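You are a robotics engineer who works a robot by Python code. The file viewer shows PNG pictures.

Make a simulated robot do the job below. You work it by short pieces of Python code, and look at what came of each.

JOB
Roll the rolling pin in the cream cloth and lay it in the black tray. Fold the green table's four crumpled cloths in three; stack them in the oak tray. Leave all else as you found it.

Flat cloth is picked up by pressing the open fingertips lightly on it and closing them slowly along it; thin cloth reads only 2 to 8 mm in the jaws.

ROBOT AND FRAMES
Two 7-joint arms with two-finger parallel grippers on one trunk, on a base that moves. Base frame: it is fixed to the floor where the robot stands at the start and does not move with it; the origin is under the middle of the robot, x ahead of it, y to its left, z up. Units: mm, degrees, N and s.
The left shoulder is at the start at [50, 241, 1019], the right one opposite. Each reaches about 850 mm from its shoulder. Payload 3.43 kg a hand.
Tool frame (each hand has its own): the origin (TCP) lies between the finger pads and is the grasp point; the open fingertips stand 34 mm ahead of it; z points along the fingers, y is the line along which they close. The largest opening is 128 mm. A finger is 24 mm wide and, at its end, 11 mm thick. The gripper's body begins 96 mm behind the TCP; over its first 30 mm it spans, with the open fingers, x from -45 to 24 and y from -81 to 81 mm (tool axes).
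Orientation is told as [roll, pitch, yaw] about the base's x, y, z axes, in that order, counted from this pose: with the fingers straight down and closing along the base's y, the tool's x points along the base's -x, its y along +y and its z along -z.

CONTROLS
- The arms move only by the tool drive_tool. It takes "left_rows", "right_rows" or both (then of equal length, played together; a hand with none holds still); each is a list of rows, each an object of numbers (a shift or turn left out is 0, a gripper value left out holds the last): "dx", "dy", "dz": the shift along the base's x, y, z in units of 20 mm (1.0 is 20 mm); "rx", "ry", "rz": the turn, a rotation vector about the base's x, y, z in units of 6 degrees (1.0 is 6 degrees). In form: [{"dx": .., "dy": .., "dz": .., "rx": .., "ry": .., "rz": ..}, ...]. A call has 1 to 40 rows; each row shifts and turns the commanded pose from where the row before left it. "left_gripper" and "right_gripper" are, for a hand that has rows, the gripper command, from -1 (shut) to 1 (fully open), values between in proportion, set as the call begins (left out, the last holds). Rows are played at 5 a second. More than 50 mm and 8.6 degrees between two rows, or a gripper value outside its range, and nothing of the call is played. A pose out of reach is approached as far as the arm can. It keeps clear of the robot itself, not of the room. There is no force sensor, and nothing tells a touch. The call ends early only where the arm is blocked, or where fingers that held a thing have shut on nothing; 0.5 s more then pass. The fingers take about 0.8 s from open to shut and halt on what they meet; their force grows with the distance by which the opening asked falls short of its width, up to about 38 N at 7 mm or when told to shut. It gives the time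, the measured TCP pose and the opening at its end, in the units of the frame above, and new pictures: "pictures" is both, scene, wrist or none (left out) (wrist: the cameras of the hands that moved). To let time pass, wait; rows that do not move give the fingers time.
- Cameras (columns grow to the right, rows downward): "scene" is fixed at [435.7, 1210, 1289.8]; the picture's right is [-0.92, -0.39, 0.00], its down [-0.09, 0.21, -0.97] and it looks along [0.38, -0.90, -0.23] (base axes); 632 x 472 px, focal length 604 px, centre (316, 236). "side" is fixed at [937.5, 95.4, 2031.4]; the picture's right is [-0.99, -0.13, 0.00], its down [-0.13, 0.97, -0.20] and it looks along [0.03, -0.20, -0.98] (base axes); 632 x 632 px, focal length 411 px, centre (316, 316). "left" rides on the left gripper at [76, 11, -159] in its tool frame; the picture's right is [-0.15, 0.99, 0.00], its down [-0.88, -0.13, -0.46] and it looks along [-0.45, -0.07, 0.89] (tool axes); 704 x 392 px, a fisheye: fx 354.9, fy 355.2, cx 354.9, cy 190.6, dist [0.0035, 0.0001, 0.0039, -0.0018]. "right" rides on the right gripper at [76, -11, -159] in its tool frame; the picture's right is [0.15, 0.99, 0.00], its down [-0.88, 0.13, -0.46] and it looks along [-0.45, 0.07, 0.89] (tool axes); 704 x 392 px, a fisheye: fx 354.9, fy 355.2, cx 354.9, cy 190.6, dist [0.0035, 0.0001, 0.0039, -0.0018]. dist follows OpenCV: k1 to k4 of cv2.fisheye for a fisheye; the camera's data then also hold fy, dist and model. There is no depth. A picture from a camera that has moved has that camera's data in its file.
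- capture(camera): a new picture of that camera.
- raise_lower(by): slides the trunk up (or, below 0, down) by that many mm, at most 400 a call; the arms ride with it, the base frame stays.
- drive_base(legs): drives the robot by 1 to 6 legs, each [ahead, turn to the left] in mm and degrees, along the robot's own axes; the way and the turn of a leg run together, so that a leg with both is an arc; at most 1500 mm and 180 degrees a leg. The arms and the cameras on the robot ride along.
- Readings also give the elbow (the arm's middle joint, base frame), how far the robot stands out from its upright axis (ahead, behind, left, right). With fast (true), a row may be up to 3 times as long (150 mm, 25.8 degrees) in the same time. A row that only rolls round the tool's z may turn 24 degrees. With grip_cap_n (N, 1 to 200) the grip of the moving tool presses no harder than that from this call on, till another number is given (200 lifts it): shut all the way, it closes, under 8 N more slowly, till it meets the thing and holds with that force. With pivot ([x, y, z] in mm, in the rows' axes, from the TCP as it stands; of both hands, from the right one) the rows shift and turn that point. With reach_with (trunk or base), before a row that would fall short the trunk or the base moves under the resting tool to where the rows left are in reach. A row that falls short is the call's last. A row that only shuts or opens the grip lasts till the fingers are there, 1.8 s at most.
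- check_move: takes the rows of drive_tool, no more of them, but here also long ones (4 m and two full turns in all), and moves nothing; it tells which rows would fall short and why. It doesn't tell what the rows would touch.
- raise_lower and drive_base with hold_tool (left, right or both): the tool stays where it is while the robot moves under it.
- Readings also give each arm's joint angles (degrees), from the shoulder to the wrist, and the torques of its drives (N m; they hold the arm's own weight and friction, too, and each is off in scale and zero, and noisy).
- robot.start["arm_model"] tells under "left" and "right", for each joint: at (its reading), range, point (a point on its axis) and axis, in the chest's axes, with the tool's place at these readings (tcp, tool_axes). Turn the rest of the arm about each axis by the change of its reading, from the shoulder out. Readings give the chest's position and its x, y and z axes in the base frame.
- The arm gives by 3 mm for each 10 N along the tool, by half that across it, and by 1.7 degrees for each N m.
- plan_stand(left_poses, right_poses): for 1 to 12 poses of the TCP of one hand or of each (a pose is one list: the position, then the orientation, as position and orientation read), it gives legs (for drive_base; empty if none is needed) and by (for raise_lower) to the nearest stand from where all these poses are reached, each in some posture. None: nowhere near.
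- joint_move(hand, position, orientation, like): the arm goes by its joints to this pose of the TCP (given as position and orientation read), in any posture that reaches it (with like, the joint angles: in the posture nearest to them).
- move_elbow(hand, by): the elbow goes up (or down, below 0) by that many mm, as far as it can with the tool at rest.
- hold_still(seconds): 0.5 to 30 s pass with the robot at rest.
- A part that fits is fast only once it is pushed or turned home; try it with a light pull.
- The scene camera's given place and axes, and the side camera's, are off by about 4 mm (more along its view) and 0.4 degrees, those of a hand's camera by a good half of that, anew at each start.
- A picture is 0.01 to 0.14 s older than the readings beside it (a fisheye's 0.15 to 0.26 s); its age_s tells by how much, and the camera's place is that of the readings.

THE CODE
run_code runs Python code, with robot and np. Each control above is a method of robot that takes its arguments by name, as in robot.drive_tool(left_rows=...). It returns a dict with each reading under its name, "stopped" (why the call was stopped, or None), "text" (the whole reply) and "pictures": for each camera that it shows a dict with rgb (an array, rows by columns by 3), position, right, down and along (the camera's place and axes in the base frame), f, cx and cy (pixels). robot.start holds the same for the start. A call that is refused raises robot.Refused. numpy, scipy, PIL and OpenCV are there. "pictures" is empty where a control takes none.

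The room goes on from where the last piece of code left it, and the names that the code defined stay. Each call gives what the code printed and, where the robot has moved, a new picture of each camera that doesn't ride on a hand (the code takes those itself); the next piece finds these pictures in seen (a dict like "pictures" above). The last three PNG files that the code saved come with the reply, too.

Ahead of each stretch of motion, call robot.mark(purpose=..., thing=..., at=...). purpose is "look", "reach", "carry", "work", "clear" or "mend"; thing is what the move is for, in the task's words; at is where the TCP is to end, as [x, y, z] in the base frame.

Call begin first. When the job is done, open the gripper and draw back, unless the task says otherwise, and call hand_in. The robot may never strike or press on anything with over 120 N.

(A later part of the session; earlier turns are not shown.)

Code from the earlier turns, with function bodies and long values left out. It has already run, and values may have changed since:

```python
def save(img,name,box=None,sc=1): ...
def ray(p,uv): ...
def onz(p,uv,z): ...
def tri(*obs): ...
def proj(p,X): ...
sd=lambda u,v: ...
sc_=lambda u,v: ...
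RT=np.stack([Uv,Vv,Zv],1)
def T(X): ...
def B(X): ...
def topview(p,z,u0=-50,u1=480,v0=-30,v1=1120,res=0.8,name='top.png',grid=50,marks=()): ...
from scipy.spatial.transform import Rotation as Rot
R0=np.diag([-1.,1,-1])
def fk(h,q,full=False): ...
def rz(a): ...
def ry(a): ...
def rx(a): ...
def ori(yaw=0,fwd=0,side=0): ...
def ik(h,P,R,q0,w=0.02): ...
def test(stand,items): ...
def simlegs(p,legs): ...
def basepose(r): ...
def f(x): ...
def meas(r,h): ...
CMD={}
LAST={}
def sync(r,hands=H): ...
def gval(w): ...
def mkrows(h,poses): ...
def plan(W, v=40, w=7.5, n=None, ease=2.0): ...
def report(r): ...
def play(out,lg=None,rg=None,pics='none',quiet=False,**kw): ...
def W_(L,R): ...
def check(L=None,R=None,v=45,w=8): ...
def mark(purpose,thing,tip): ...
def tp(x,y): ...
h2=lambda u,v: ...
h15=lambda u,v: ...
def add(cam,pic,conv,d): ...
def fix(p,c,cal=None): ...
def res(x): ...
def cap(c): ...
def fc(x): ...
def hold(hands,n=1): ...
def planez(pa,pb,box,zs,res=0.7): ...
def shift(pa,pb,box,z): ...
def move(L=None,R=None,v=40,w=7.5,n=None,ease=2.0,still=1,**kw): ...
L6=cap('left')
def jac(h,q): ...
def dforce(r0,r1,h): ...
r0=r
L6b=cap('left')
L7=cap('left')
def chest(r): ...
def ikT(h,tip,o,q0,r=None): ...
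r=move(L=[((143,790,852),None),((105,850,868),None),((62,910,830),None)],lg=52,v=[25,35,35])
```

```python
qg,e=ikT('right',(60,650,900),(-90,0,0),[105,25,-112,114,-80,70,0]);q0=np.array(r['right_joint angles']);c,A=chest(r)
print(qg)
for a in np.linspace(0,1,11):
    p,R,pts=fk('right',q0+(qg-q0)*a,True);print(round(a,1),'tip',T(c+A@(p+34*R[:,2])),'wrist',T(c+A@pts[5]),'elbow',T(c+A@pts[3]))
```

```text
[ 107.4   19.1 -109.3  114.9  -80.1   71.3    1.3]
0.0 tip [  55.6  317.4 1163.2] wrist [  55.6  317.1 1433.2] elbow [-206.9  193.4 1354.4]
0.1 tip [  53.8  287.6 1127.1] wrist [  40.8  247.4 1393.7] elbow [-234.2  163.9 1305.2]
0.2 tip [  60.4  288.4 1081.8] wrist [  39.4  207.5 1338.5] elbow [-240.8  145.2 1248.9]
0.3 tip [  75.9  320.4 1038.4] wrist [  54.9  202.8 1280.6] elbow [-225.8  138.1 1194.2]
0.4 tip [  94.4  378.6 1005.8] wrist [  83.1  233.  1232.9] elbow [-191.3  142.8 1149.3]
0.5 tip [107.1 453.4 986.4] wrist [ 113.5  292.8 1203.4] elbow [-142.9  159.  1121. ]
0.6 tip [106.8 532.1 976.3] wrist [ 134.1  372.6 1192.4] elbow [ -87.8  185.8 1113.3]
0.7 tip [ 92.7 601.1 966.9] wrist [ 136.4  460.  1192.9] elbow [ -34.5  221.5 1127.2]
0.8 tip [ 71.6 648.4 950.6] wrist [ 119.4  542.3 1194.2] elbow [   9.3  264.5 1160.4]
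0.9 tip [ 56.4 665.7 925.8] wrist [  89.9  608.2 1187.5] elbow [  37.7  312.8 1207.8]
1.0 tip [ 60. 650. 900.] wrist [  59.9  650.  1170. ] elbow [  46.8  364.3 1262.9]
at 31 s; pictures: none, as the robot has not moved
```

```python
def jmove(h,tip,o,like):
    R=ori(*o);P=B(np.array(tip,float)-34*R[:,2]);e=Rot.from_matrix(RT@R@R0.T).as_euler('xyz',degrees=True)
    r=robot.joint_move(hand=h,position=[float(a) for a in P],orientation=[float(a) for a in e],like=[float(a) for a in like])
    LAST['r']=r;CMD[h]=(np.array(tip,float),R);report(r);return r
mark('reach','cream cloth',(60,668,799))
r=jmove('right',(60,650,900),(-90,0,0),qg)
check(L=[((62,910,815),None),((62,910,800),None),((80,910,800),None),((100,910,860),None),((170,910,860),None)],
      R=[((60,668,830),(-90,0,0)),((60,668,800),None),((78,668,800),None),((100,668,860),None),((170,668,860),None)])
r=move(L=[((62,910,818),None),((62,910,805),None)],R=[((60,666,840),None),((60,668,805),None)],lg=40,rg=40,v=[30,15])
L8=cap('left');R8=cap('right');save(L8['rgb'],'l.png',None,1.5);save(R8['rgb'],'r.png',None,1.5)
```

```text
left tip [ 62.1 909.4 830. ] err [ 0.1 -0.6  0. ] aerr 0.2 w 52.2 q [ 106.   51. -126.  126.  -95.   66.  -18.]
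right tip [ 60.8 649.6 900.2] err [ 0.8 -0.4  0.2] aerr 0.2 w 128.1 q [ 106.   20. -108.  115.  -81.   73.    2.]
{'time': 35.0} chest z 1179.5
7 rows: every row is in reach
left tip [ 62.4 909.9 805.3] err [ 0.4 -0.1  0.3] aerr 0.2 w 40.2 q [ 100.   52. -123.  124. -100.   65.  -18.]
right tip [ 60.5 667.9 804.7] err [ 0.5 -0.1 -0.3] aerr 0.3 w 40.2 q [  95.   13. -115.  109.  -93.   66.    6.]
{'time': 36.6, "left joints allow a turn about the tool's z of": [150.0, -190.0], "right joints allow a turn about the tool's z of": [170.0, -170.0]} chest z 1179.9
at 37 s; pictures: scene, side, l.png, r.png
```

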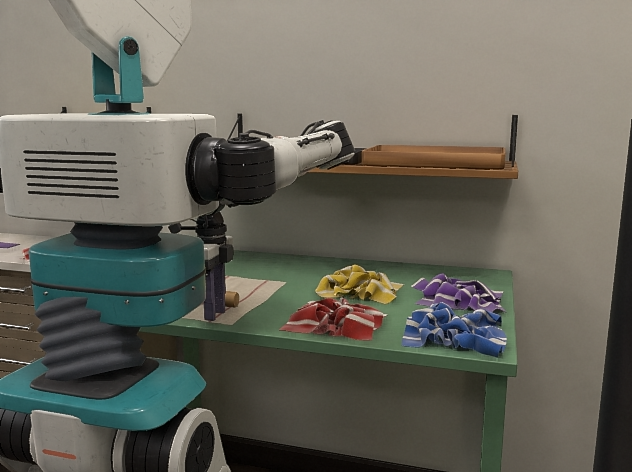

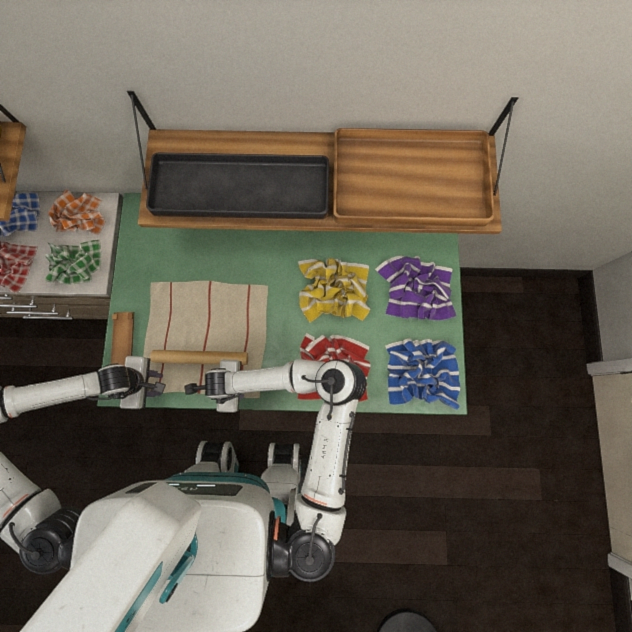

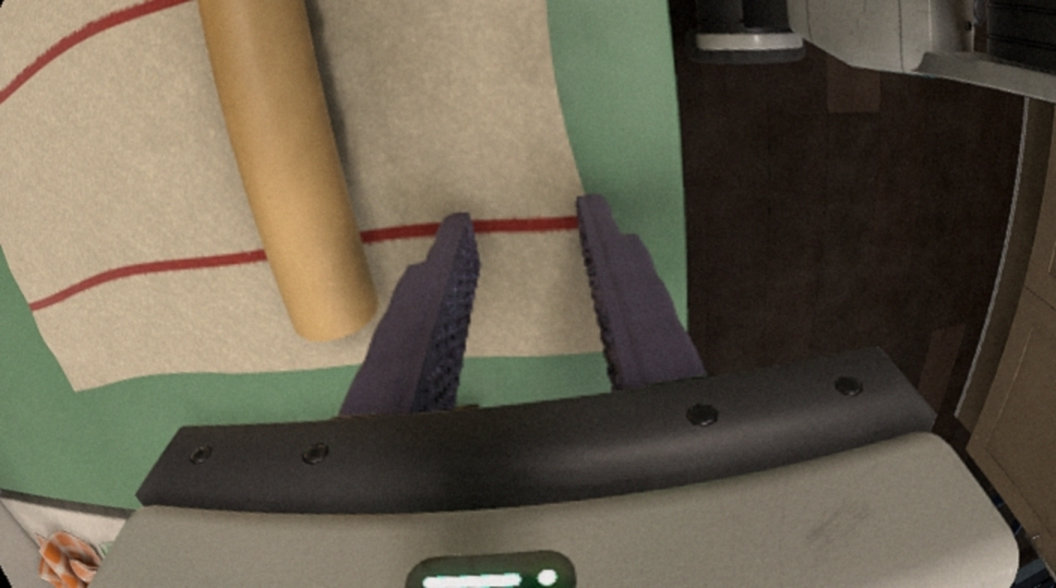

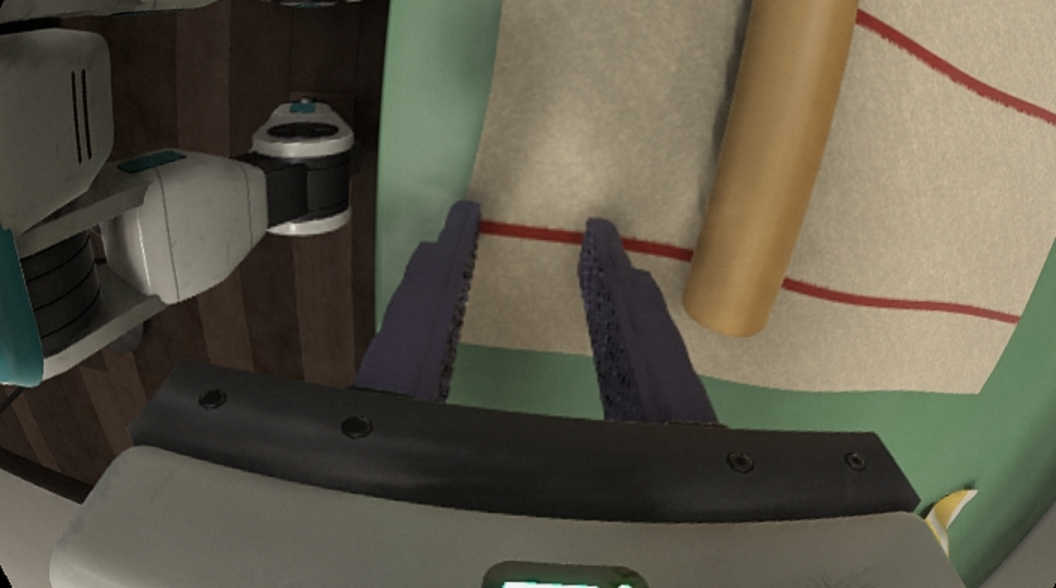

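```python
r0=r
r=move(L=[((67,910,802),None),((68,910,797.5),None)],R=[((64,668,802),None),((65,668,797.5),None)],v=5,ease=0)
print(dforce(r0,r,'left'),dforce(r0,r,'right'))
def wr(sc=1.0,name='w.png'):
    global PL,PR
    PL=cap('left');PR=cap('right');save(np.vstack([PL['rgb'][:340],PR['rgb'][:340]]),name,None,1.6*sc)
wr()
```

```text
left tip [ 67.5 909.7 801. ] err [-0.5 -0.3  3.5] aerr 0.2 w 40.2 q [  99.   51. -123.  122. -100.   65.  -18.]
right tip [ 64.6 668.  801.1] err [-0.4 -0.   3.6] aerr 0.3 w 40.2 q [  95.   13. -115.  107.  -93.   66.    4.]
{'time': 37.7, "left joints allow a turn about the tool's z of": [150.0, -190.0], "right joints allow a turn about the tool's z of": [170.0, -170.0]} chest z 1180.2
[-2.   1.   8.8] [-0.9 -1.8  9.6]
at 38 s; pictures: scene, side, w.png
```

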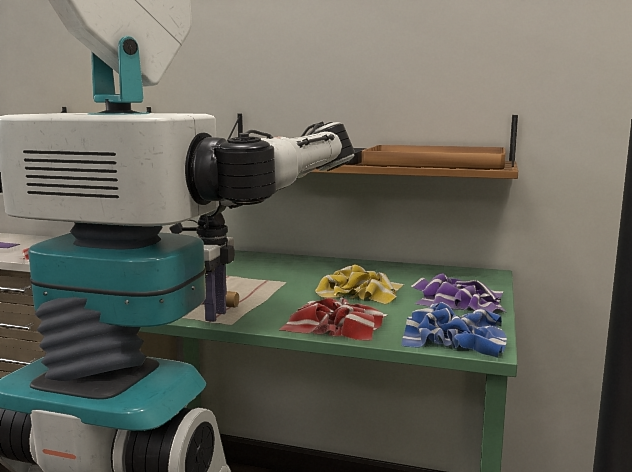

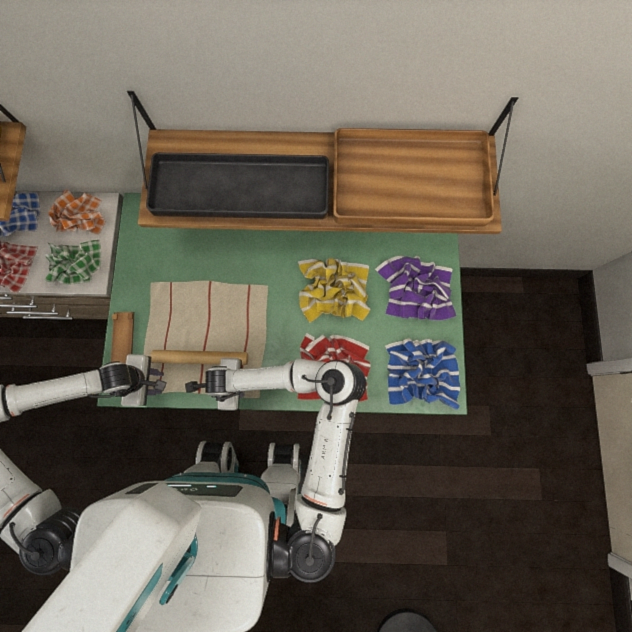

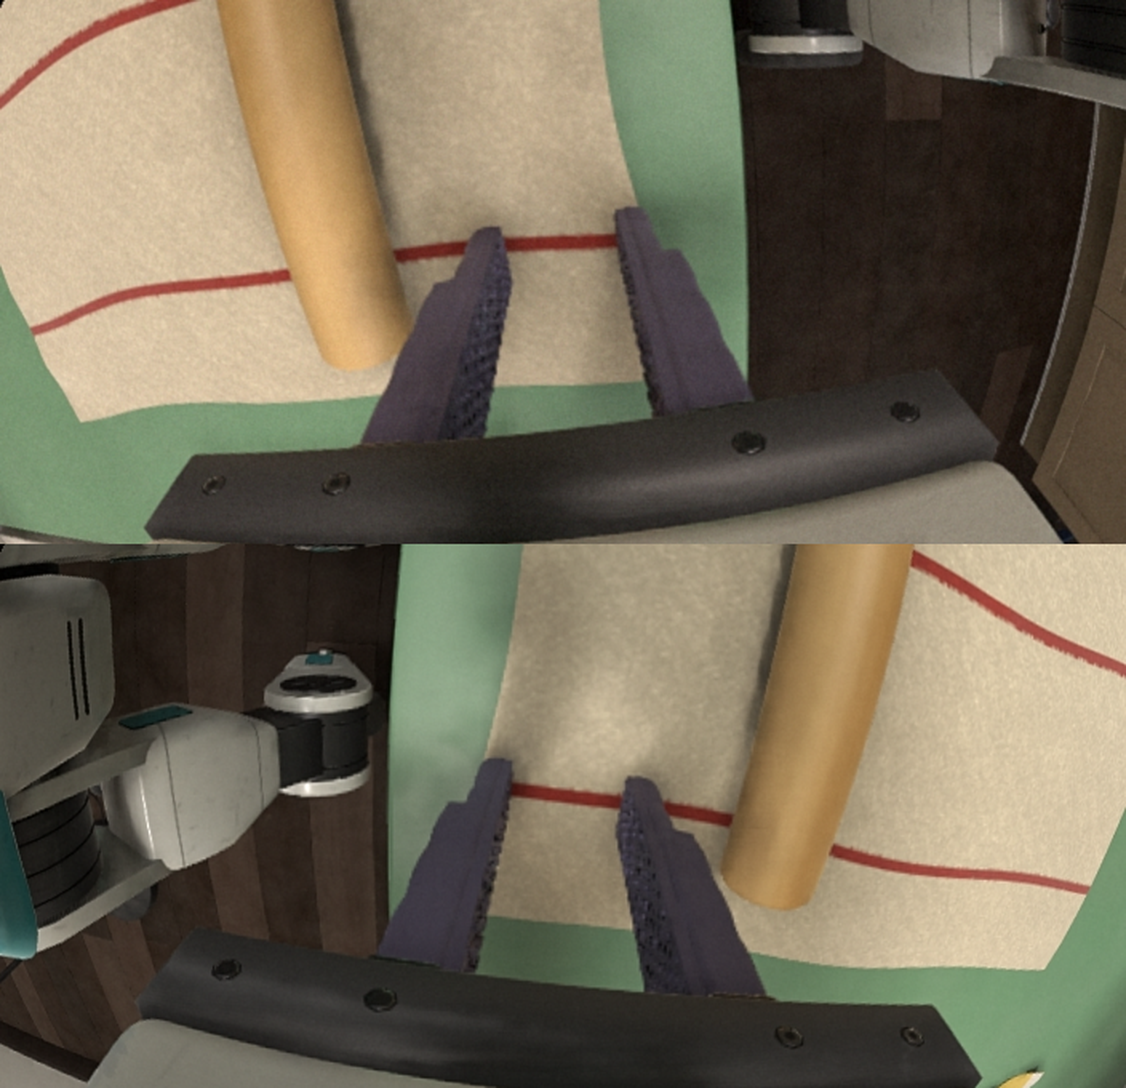

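```python
ZT=799.5
mark('work','cream cloth',(86,910,799))
r=move(L=[((74,910,799),None)],R=[((71,668,799),None)],n=2,ease=0,still=0,lg=27,rg=27,grip_cap_n=30)
r=move(L=[((80.5,910,799),None)],R=[((77.5,668,799),None)],n=2,ease=0,still=0,lg=14,rg=14)
wr(name='w0.png')
r=move(L=[((86,910,799),None)],R=[((83,668,799),None)],n=2,ease=0,still=1,lg=0,rg=0)
wr()
```

```text
left tip [ 74.4 909.5 801.1] err [ 0.4 -0.5  2.1] aerr 0.3 w 25.2 q [  99.   50. -123.  121.  -99.   65.  -19.]
right tip [ 70.8 668.3 801.2] err [-0.2  0.3  2.2] aerr 0.3 w 25.2 q [  94.   13. -115.  106.  -92.   66.    2.]
{'time': 38.7, "left joints allow a turn about the tool's z of": [150.0, -190.0], "right joints allow a turn about the tool's z of": [170.0, -170.0]} chest z 1179.9
left tip [ 80.4 909.  801.1] err [-0.1 -1.   2.1] aerr 0.4 w 12.9 q [  98.   50. -122.  120.  -98.   65.  -20.]
right tip [ 77.2 668.2 801.2] err [-0.3  0.2  2.2] aerr 0.4 w 12.6 q [  94.   14. -115.  105.  -92.   66.    1.]
{'time': 39.6, "left joints allow a turn about the tool's z of": [150.0, -190.0], "right joints allow a turn about the tool's z of": [170.0, -170.0]} chest z 1180.0
left tip [ 86.1 908.8 801.2] err [ 0.1 -1.2  2.2] aerr 0.3 w 1.8 q [  98.   50. -122.  118.  -97.   65.  -21.]
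right tip [ 82.5 668.6 801.2] err [-0.5  0.6  2.2] aerr 0.3 w 1.8 q [  94.   13. -115.  104.  -92.   66.    0.]
{'time': 40.8, "left joints allow a turn about the tool's z of": [150.0, -190.0], "right joints allow a turn about the tool's z of": [170.0, -170.0]} chest z 1180.0
at 41 s; pictures: scene, side, w0.png, w.png
```

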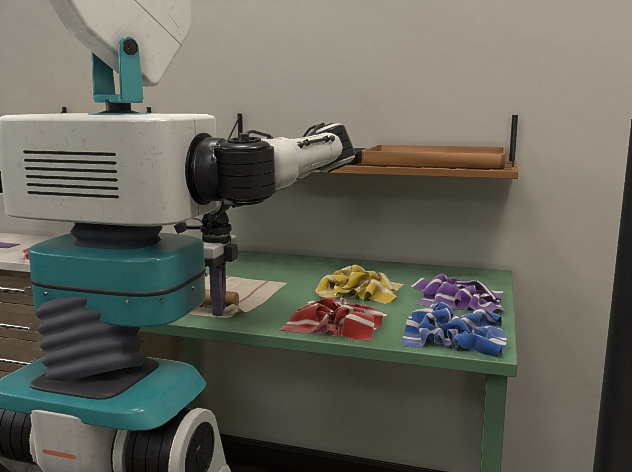

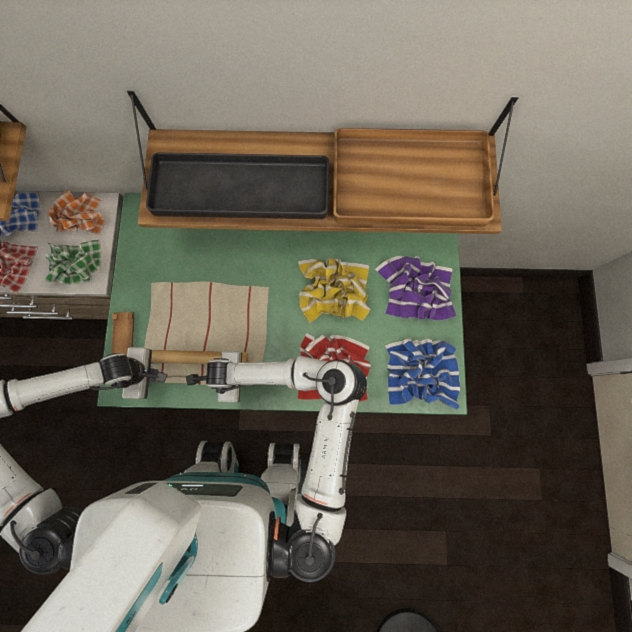

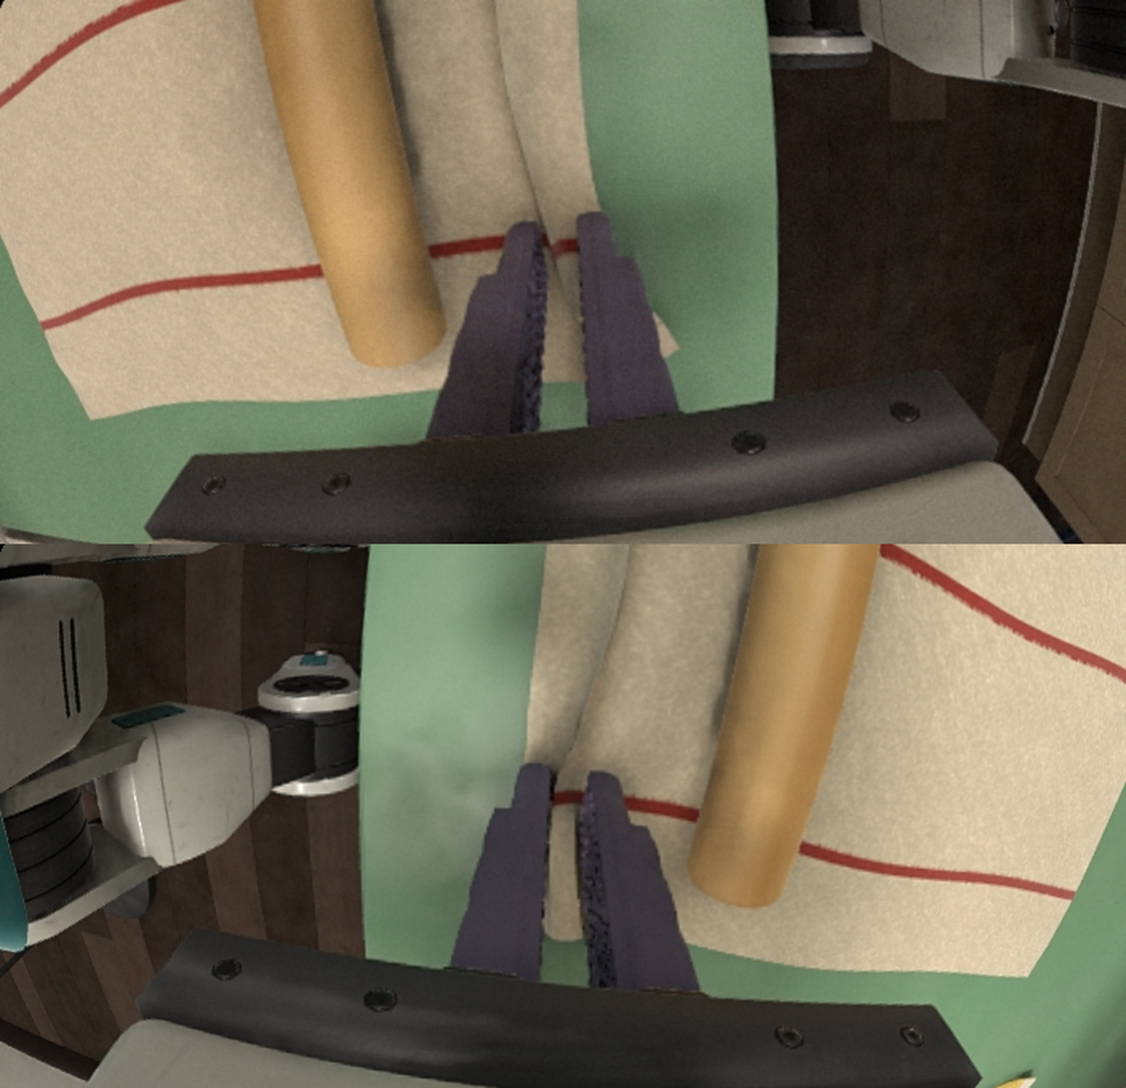

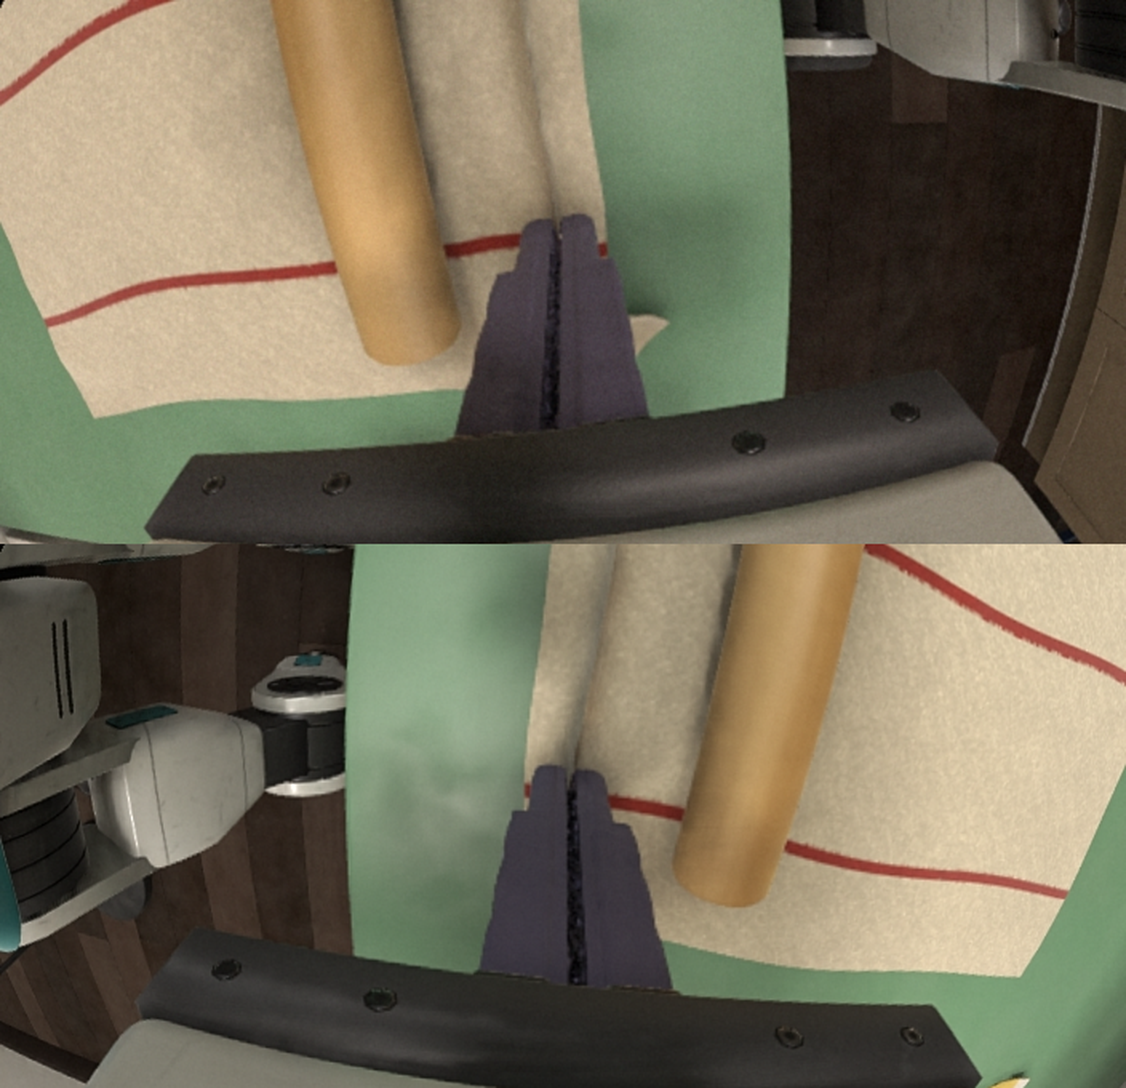

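```python
def both(wps,vl,vr,du=(0,0),side=0,yaw=90):
    L=[((u+du[0],vl,z),(yaw,f,-side)) for u,z,f in wps];R=[((u+du[1],vr,z),(-yaw,f,side)) for u,z,f in wps]
    return dict(L=L,R=R)
wps=[(92,826,-3),(108,843,-9),(126,849,-15),(148,847,-21),(168,844,-25)]
a=both(wps,910,668,du=(0,-2));check(**a)
mark('work','cream cloth',(168,910,844))
r=move(**a,v=14,w=4)
wr()
```

```text
4 rows: every row is in reach
left tip [168.3 909.6 843.8] err [ 0.3 -0.4 -0.2] aerr 0.2 w 1.8 q [  92.   28. -113.   66.  -64.   91.  -56.]
right tip [166.2 668.  844. ] err [0.2 0.  0. ] aerr 0.1 w 1.8 q [  87.    0. -106.   48.  -64.   94.  -44.]
{'time': 43.7, "left joints allow a turn about the tool's z of": [120.0, -240.0], "right joints allow a turn about the tool's z of": [230.0, -130.0]} chest z 1180.1
at 44 s; pictures: scene, side, w.png
```

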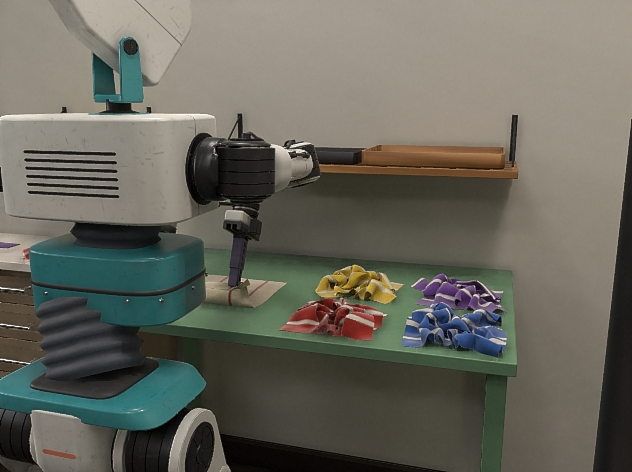

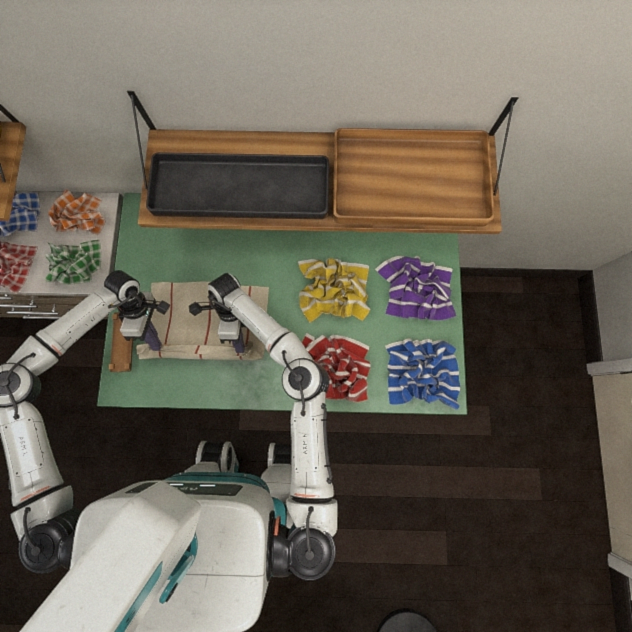

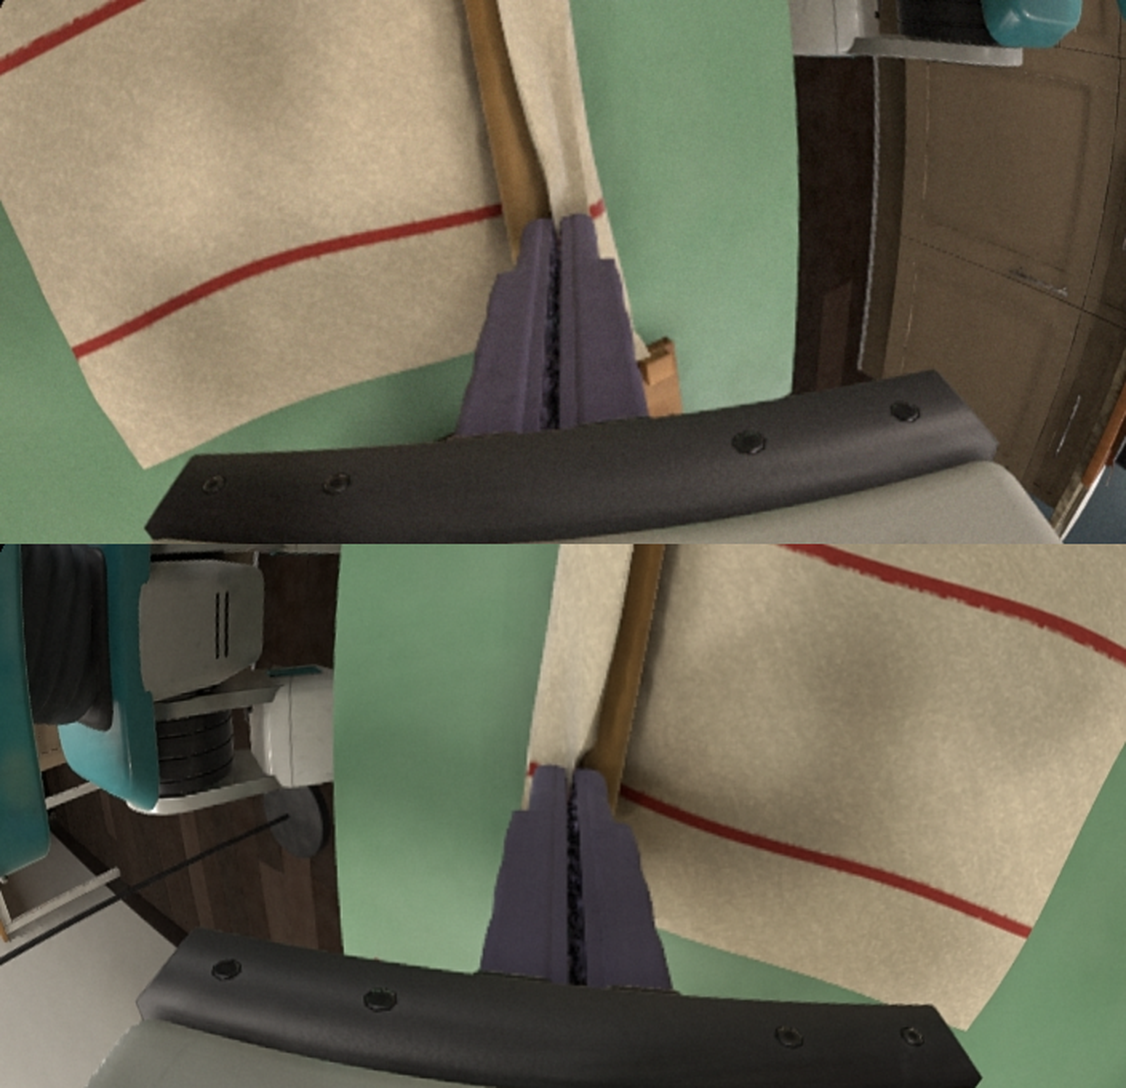

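```python
def zoom(cam,center,half,name,sc=None,pic=None):
    p=pic or cap(cam);c=proj(p,B(center))[0];hw,hh=half
    box=(int(c[0]-hw),int(c[1]-hh),int(c[0]+hw),int(c[1]+hh));sc=sc or 1200/(2*hw)
    save(p['rgb'],name,box,sc);print(name,'box',box,'scale',sc);return p
zoom('scene',(170,660,820),(50,35),'a.png')
S2=cap('side');_=topview(S2,830,50,420,560,1020,res=0.4,name='b.png')
h16=lambda u,v:(u/1.6-0.5,v/1.6-0.5)
# front silhouette of pin
for p,uv in [(PL,h16(467,5)),(PL,h16(501,205)),(PR,h16(662,550-544)),(PR,h16(622,790-544))]:
    o,d=ray(p,uv);o=T(o);d=d@RT;k=np.hypot(d[0],d[2]);n=np.array([-d[2],d[0]])/k
    # centre at z=819.8, 19 mm behind the ray
    u=o[0]+(-19-n[1]*(819.8-o[2]))/n[0];print('pin U',round(u,1),'at V',round(o[1]+d[1]*(820-o[2])/d[2]))
```

```text
a.png box (186, 259, 286, 329) scale 12.0
pin U 157.7 at V 817
pin U 158.7 at V 894
pin U 158.5 at V 762
pin U 160.1 at V 668
at 44 s; pictures: a.png, b.png
```

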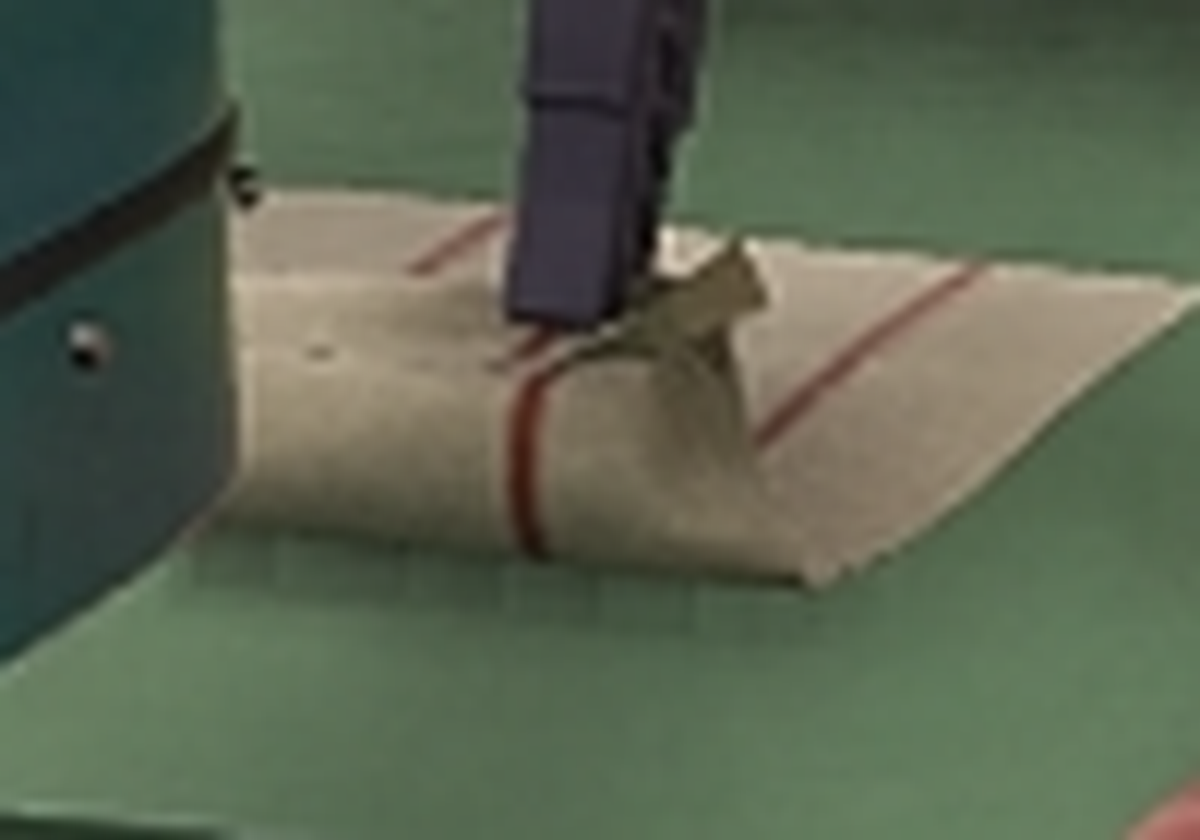

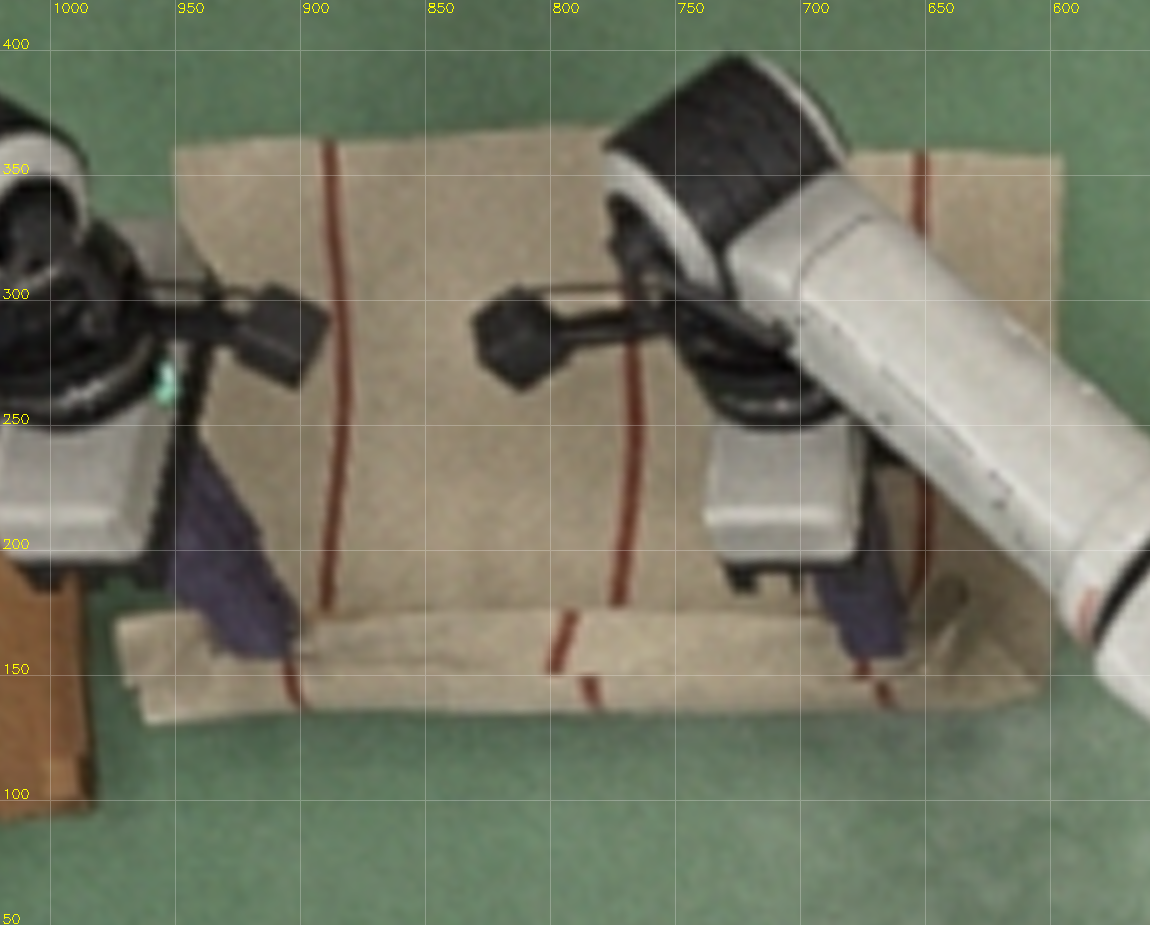

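```python
r=move(**both([(181,841,-26),(191,835,-27)],910,668,du=(0,-1)),v=10,still=0)
wr(name='w0.png')
mark('clear','cream cloth',(232,910,880))
r=move(**both([(192,835,-27)],910,668,du=(0,-1)),n=2,still=0,lg=22,rg=22,quiet=True)
r=move(**both([(212,832,-20),(232,838,-10),(236,885,0)],910,668,du=(0,-1)),v=[14,14,30])
wr()
zoom('scene',(170,660,820),(50,35),'a.png')
```

```text
left tip [190.7 909.3 834.8] err [-0.3 -0.7 -0.2] aerr 0.3 w 1.8 q [  89.   22. -113.   53.  -64.   95.  -63.]
right tip [190.4 668.2 835.3] err [0.4 0.2 0.3] aerr 0.2 w 1.8 q [  83.   -9. -106.   25.  -64.  100.  -56.]
{'time': 45.1, "left joints allow a turn about the tool's z of": [110.0, -240.0], "right joints allow a turn about the tool's z of": [230.0, -110.0]} chest z 1180.1
left tip [236.1 909.9 885.5] err [ 0.1 -0.1  0.5] aerr 0.2 w 21.9 q [ 104.   36. -115.   85.  -77.   74.  -46.]
right tip [235.3 667.7 885.3] err [ 0.3 -0.3  0.3] aerr 0.2 w 21.9 q [  99.    7. -110.   69.  -74.   76.  -31.]
{'time': 47.8, "left joints allow a turn about the tool's z of": [120.0, -220.0], "right joints allow a turn about the tool's z of": [220.0, -140.0]} chest z 1179.0
a.png box (186, 259, 286, 329) scale 12.0
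at 48 s; pictures: scene, side, w0.png, w.png, a.png
```

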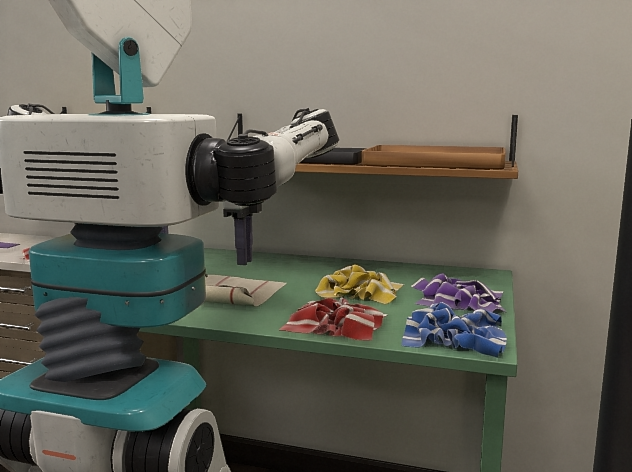

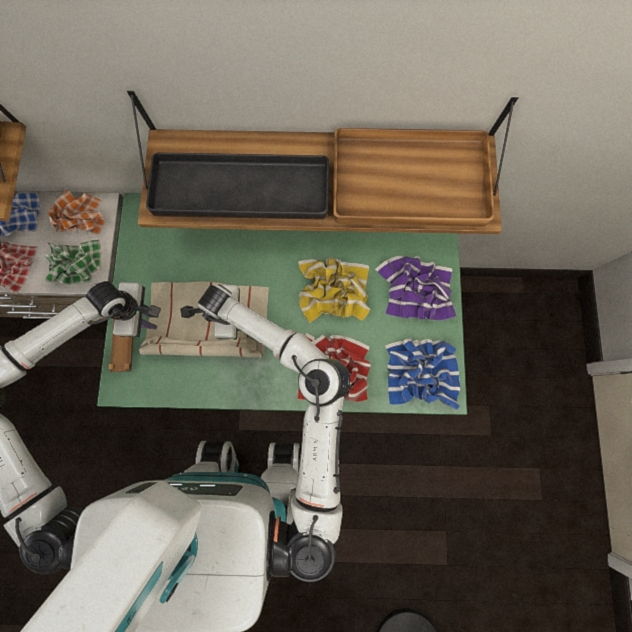

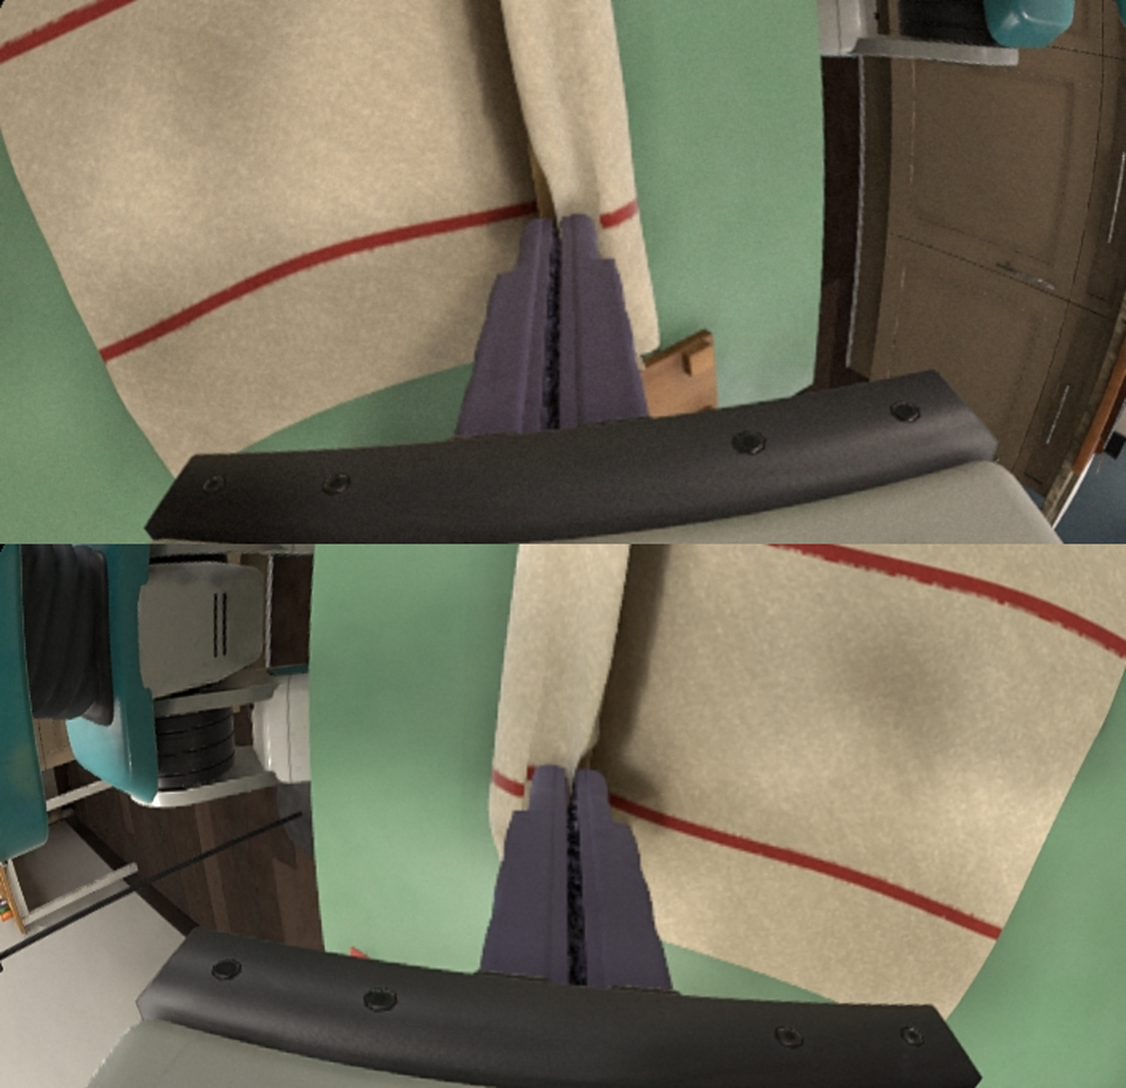

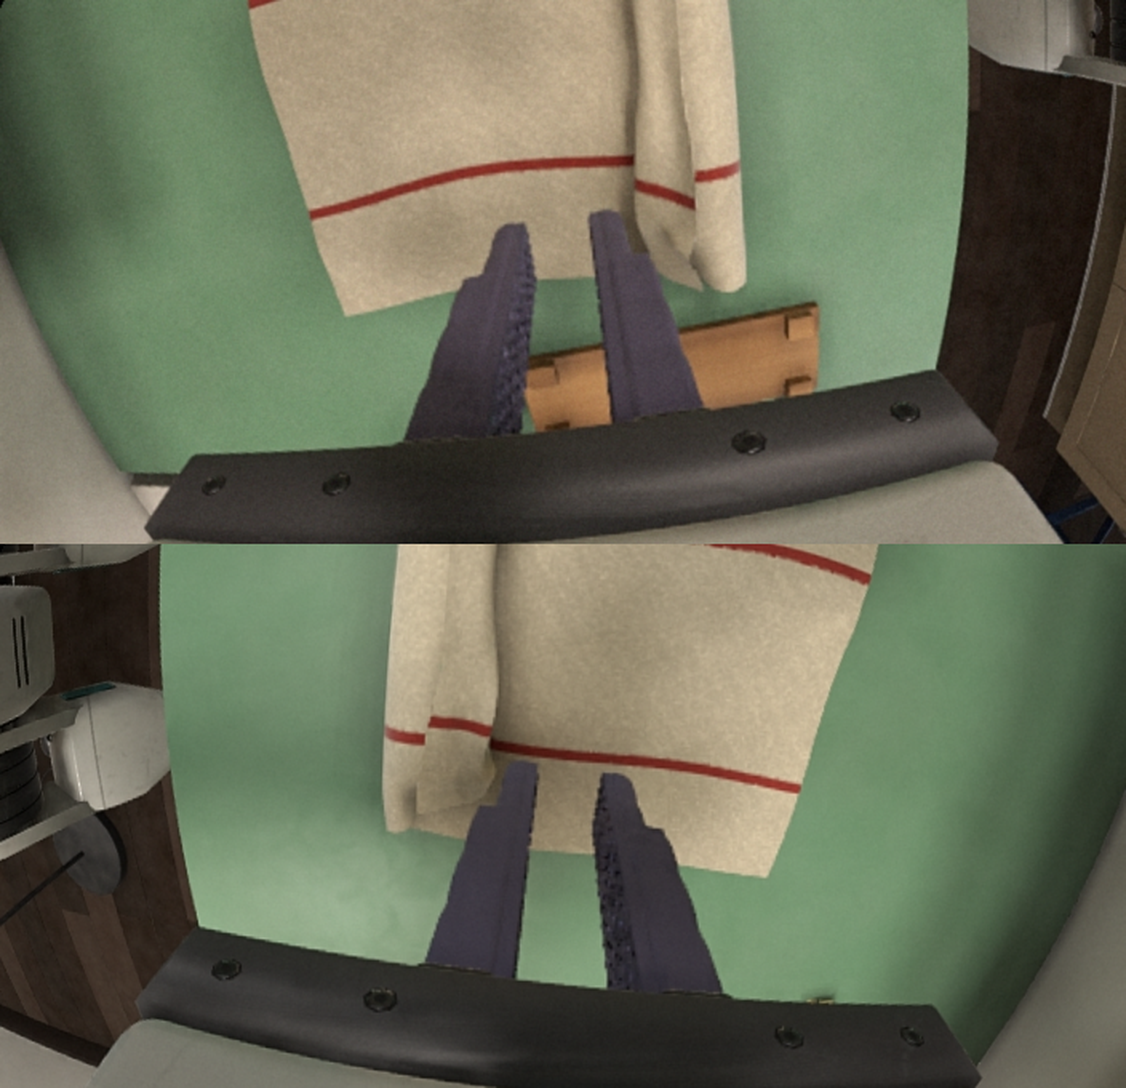

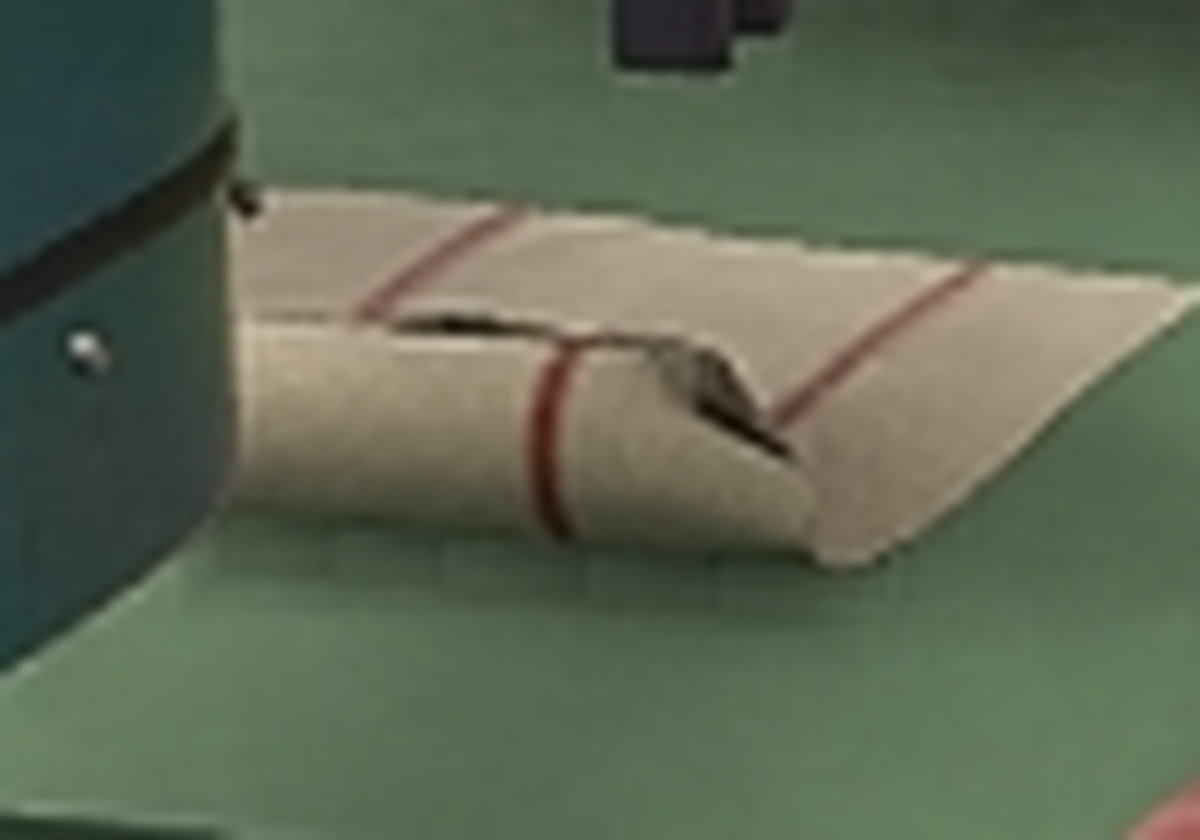

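```python
def tang(p,uv,zc,rho,sg):
    o,d=ray(p,uv);o=T(o);d=d@RT;k=np.hypot(d[0],d[2]);n=np.array([-d[2],d[0]])/k
    u=o[0]+(-sg*rho-n[1]*(zc-o[2]))/n[0];return round(u,1),round(o[1]+d[1]*(zc-o[2])/d[2])
print('rear',tang(PL,h16(729,5),819.5,21,-1),tang(PL,h16(739,165),819.5,21,-1),tang(PR,h16(399,6),819.5,21,-1),tang(PR,h16(386,730-544),819.5,21,-1))
print('front',tang(PL,h16(632,5),819.5,21,1),tang(PL,h16(636,180),819.5,21,1),tang(PR,h16(497,6),819.5,21,1),tang(PR,h16(493,730-544),819.5,21,1))
print('far edge',T(onz(PL,h16(312,216),801)),T(onz(PR,h16(800,789-544),801)),T(onz(PR,h16(869,580-544),801)))
al=20.
dv=np.array([np.cos(np.radians(al)),0,-np.sin(np.radians(al))]);nv=np.array([np.sin(np.radians(al)),0,np.cos(np.radians(al))])
def palm(uc,zc,rho,s_,V=788): return (np.array([uc,V,zc])+(rho+12)*nv+s_*dv,(0,90-al,0))
check(L=[((215,860,890),(55,35,0)),palm(170,819.5,45,14),palm(170,819.5,21,14),palm(245,820,22,89),palm(245,820,40,60),palm(245,820,22,14),palm(315,821,23,84),palm(315,821,40,60),palm(315,821,23,14),palm(385,821,23,84),palm(385,821,50,60),((375,788,880),(90,25,0)),((378,788,815),None)],
      R=[((170,560,910),None),((110,470,930),None)]+[(None,None)]*11)
```

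```text
rear (np.float64(169.1), 829) (np.float64(170.5), 905) (np.float64(170.0), 752) (np.float64(169.8), 666)
front (np.float64(169.8), 825) (np.float64(177.9), 906) (np.float64(171.5), 755) (np.float64(179.3), 671)
far edge [371.8 901.6 801. ] [367.8 659.6 801. ] [377.2 780.4 801. ]
29 rows: left hand would fall short: row 10, 11, 12, 13, 14, 15, 16, 17, 18, 19 (row 10: joint 3, 5 at its end (1 is at the shoulder); short by 23.0 mm and 5.0 degrees; another posture of the arm reaches the last pose; with reach_with the robot looks for a place from which the rows are in reach)
at 48 s; pictures: scene, side
```

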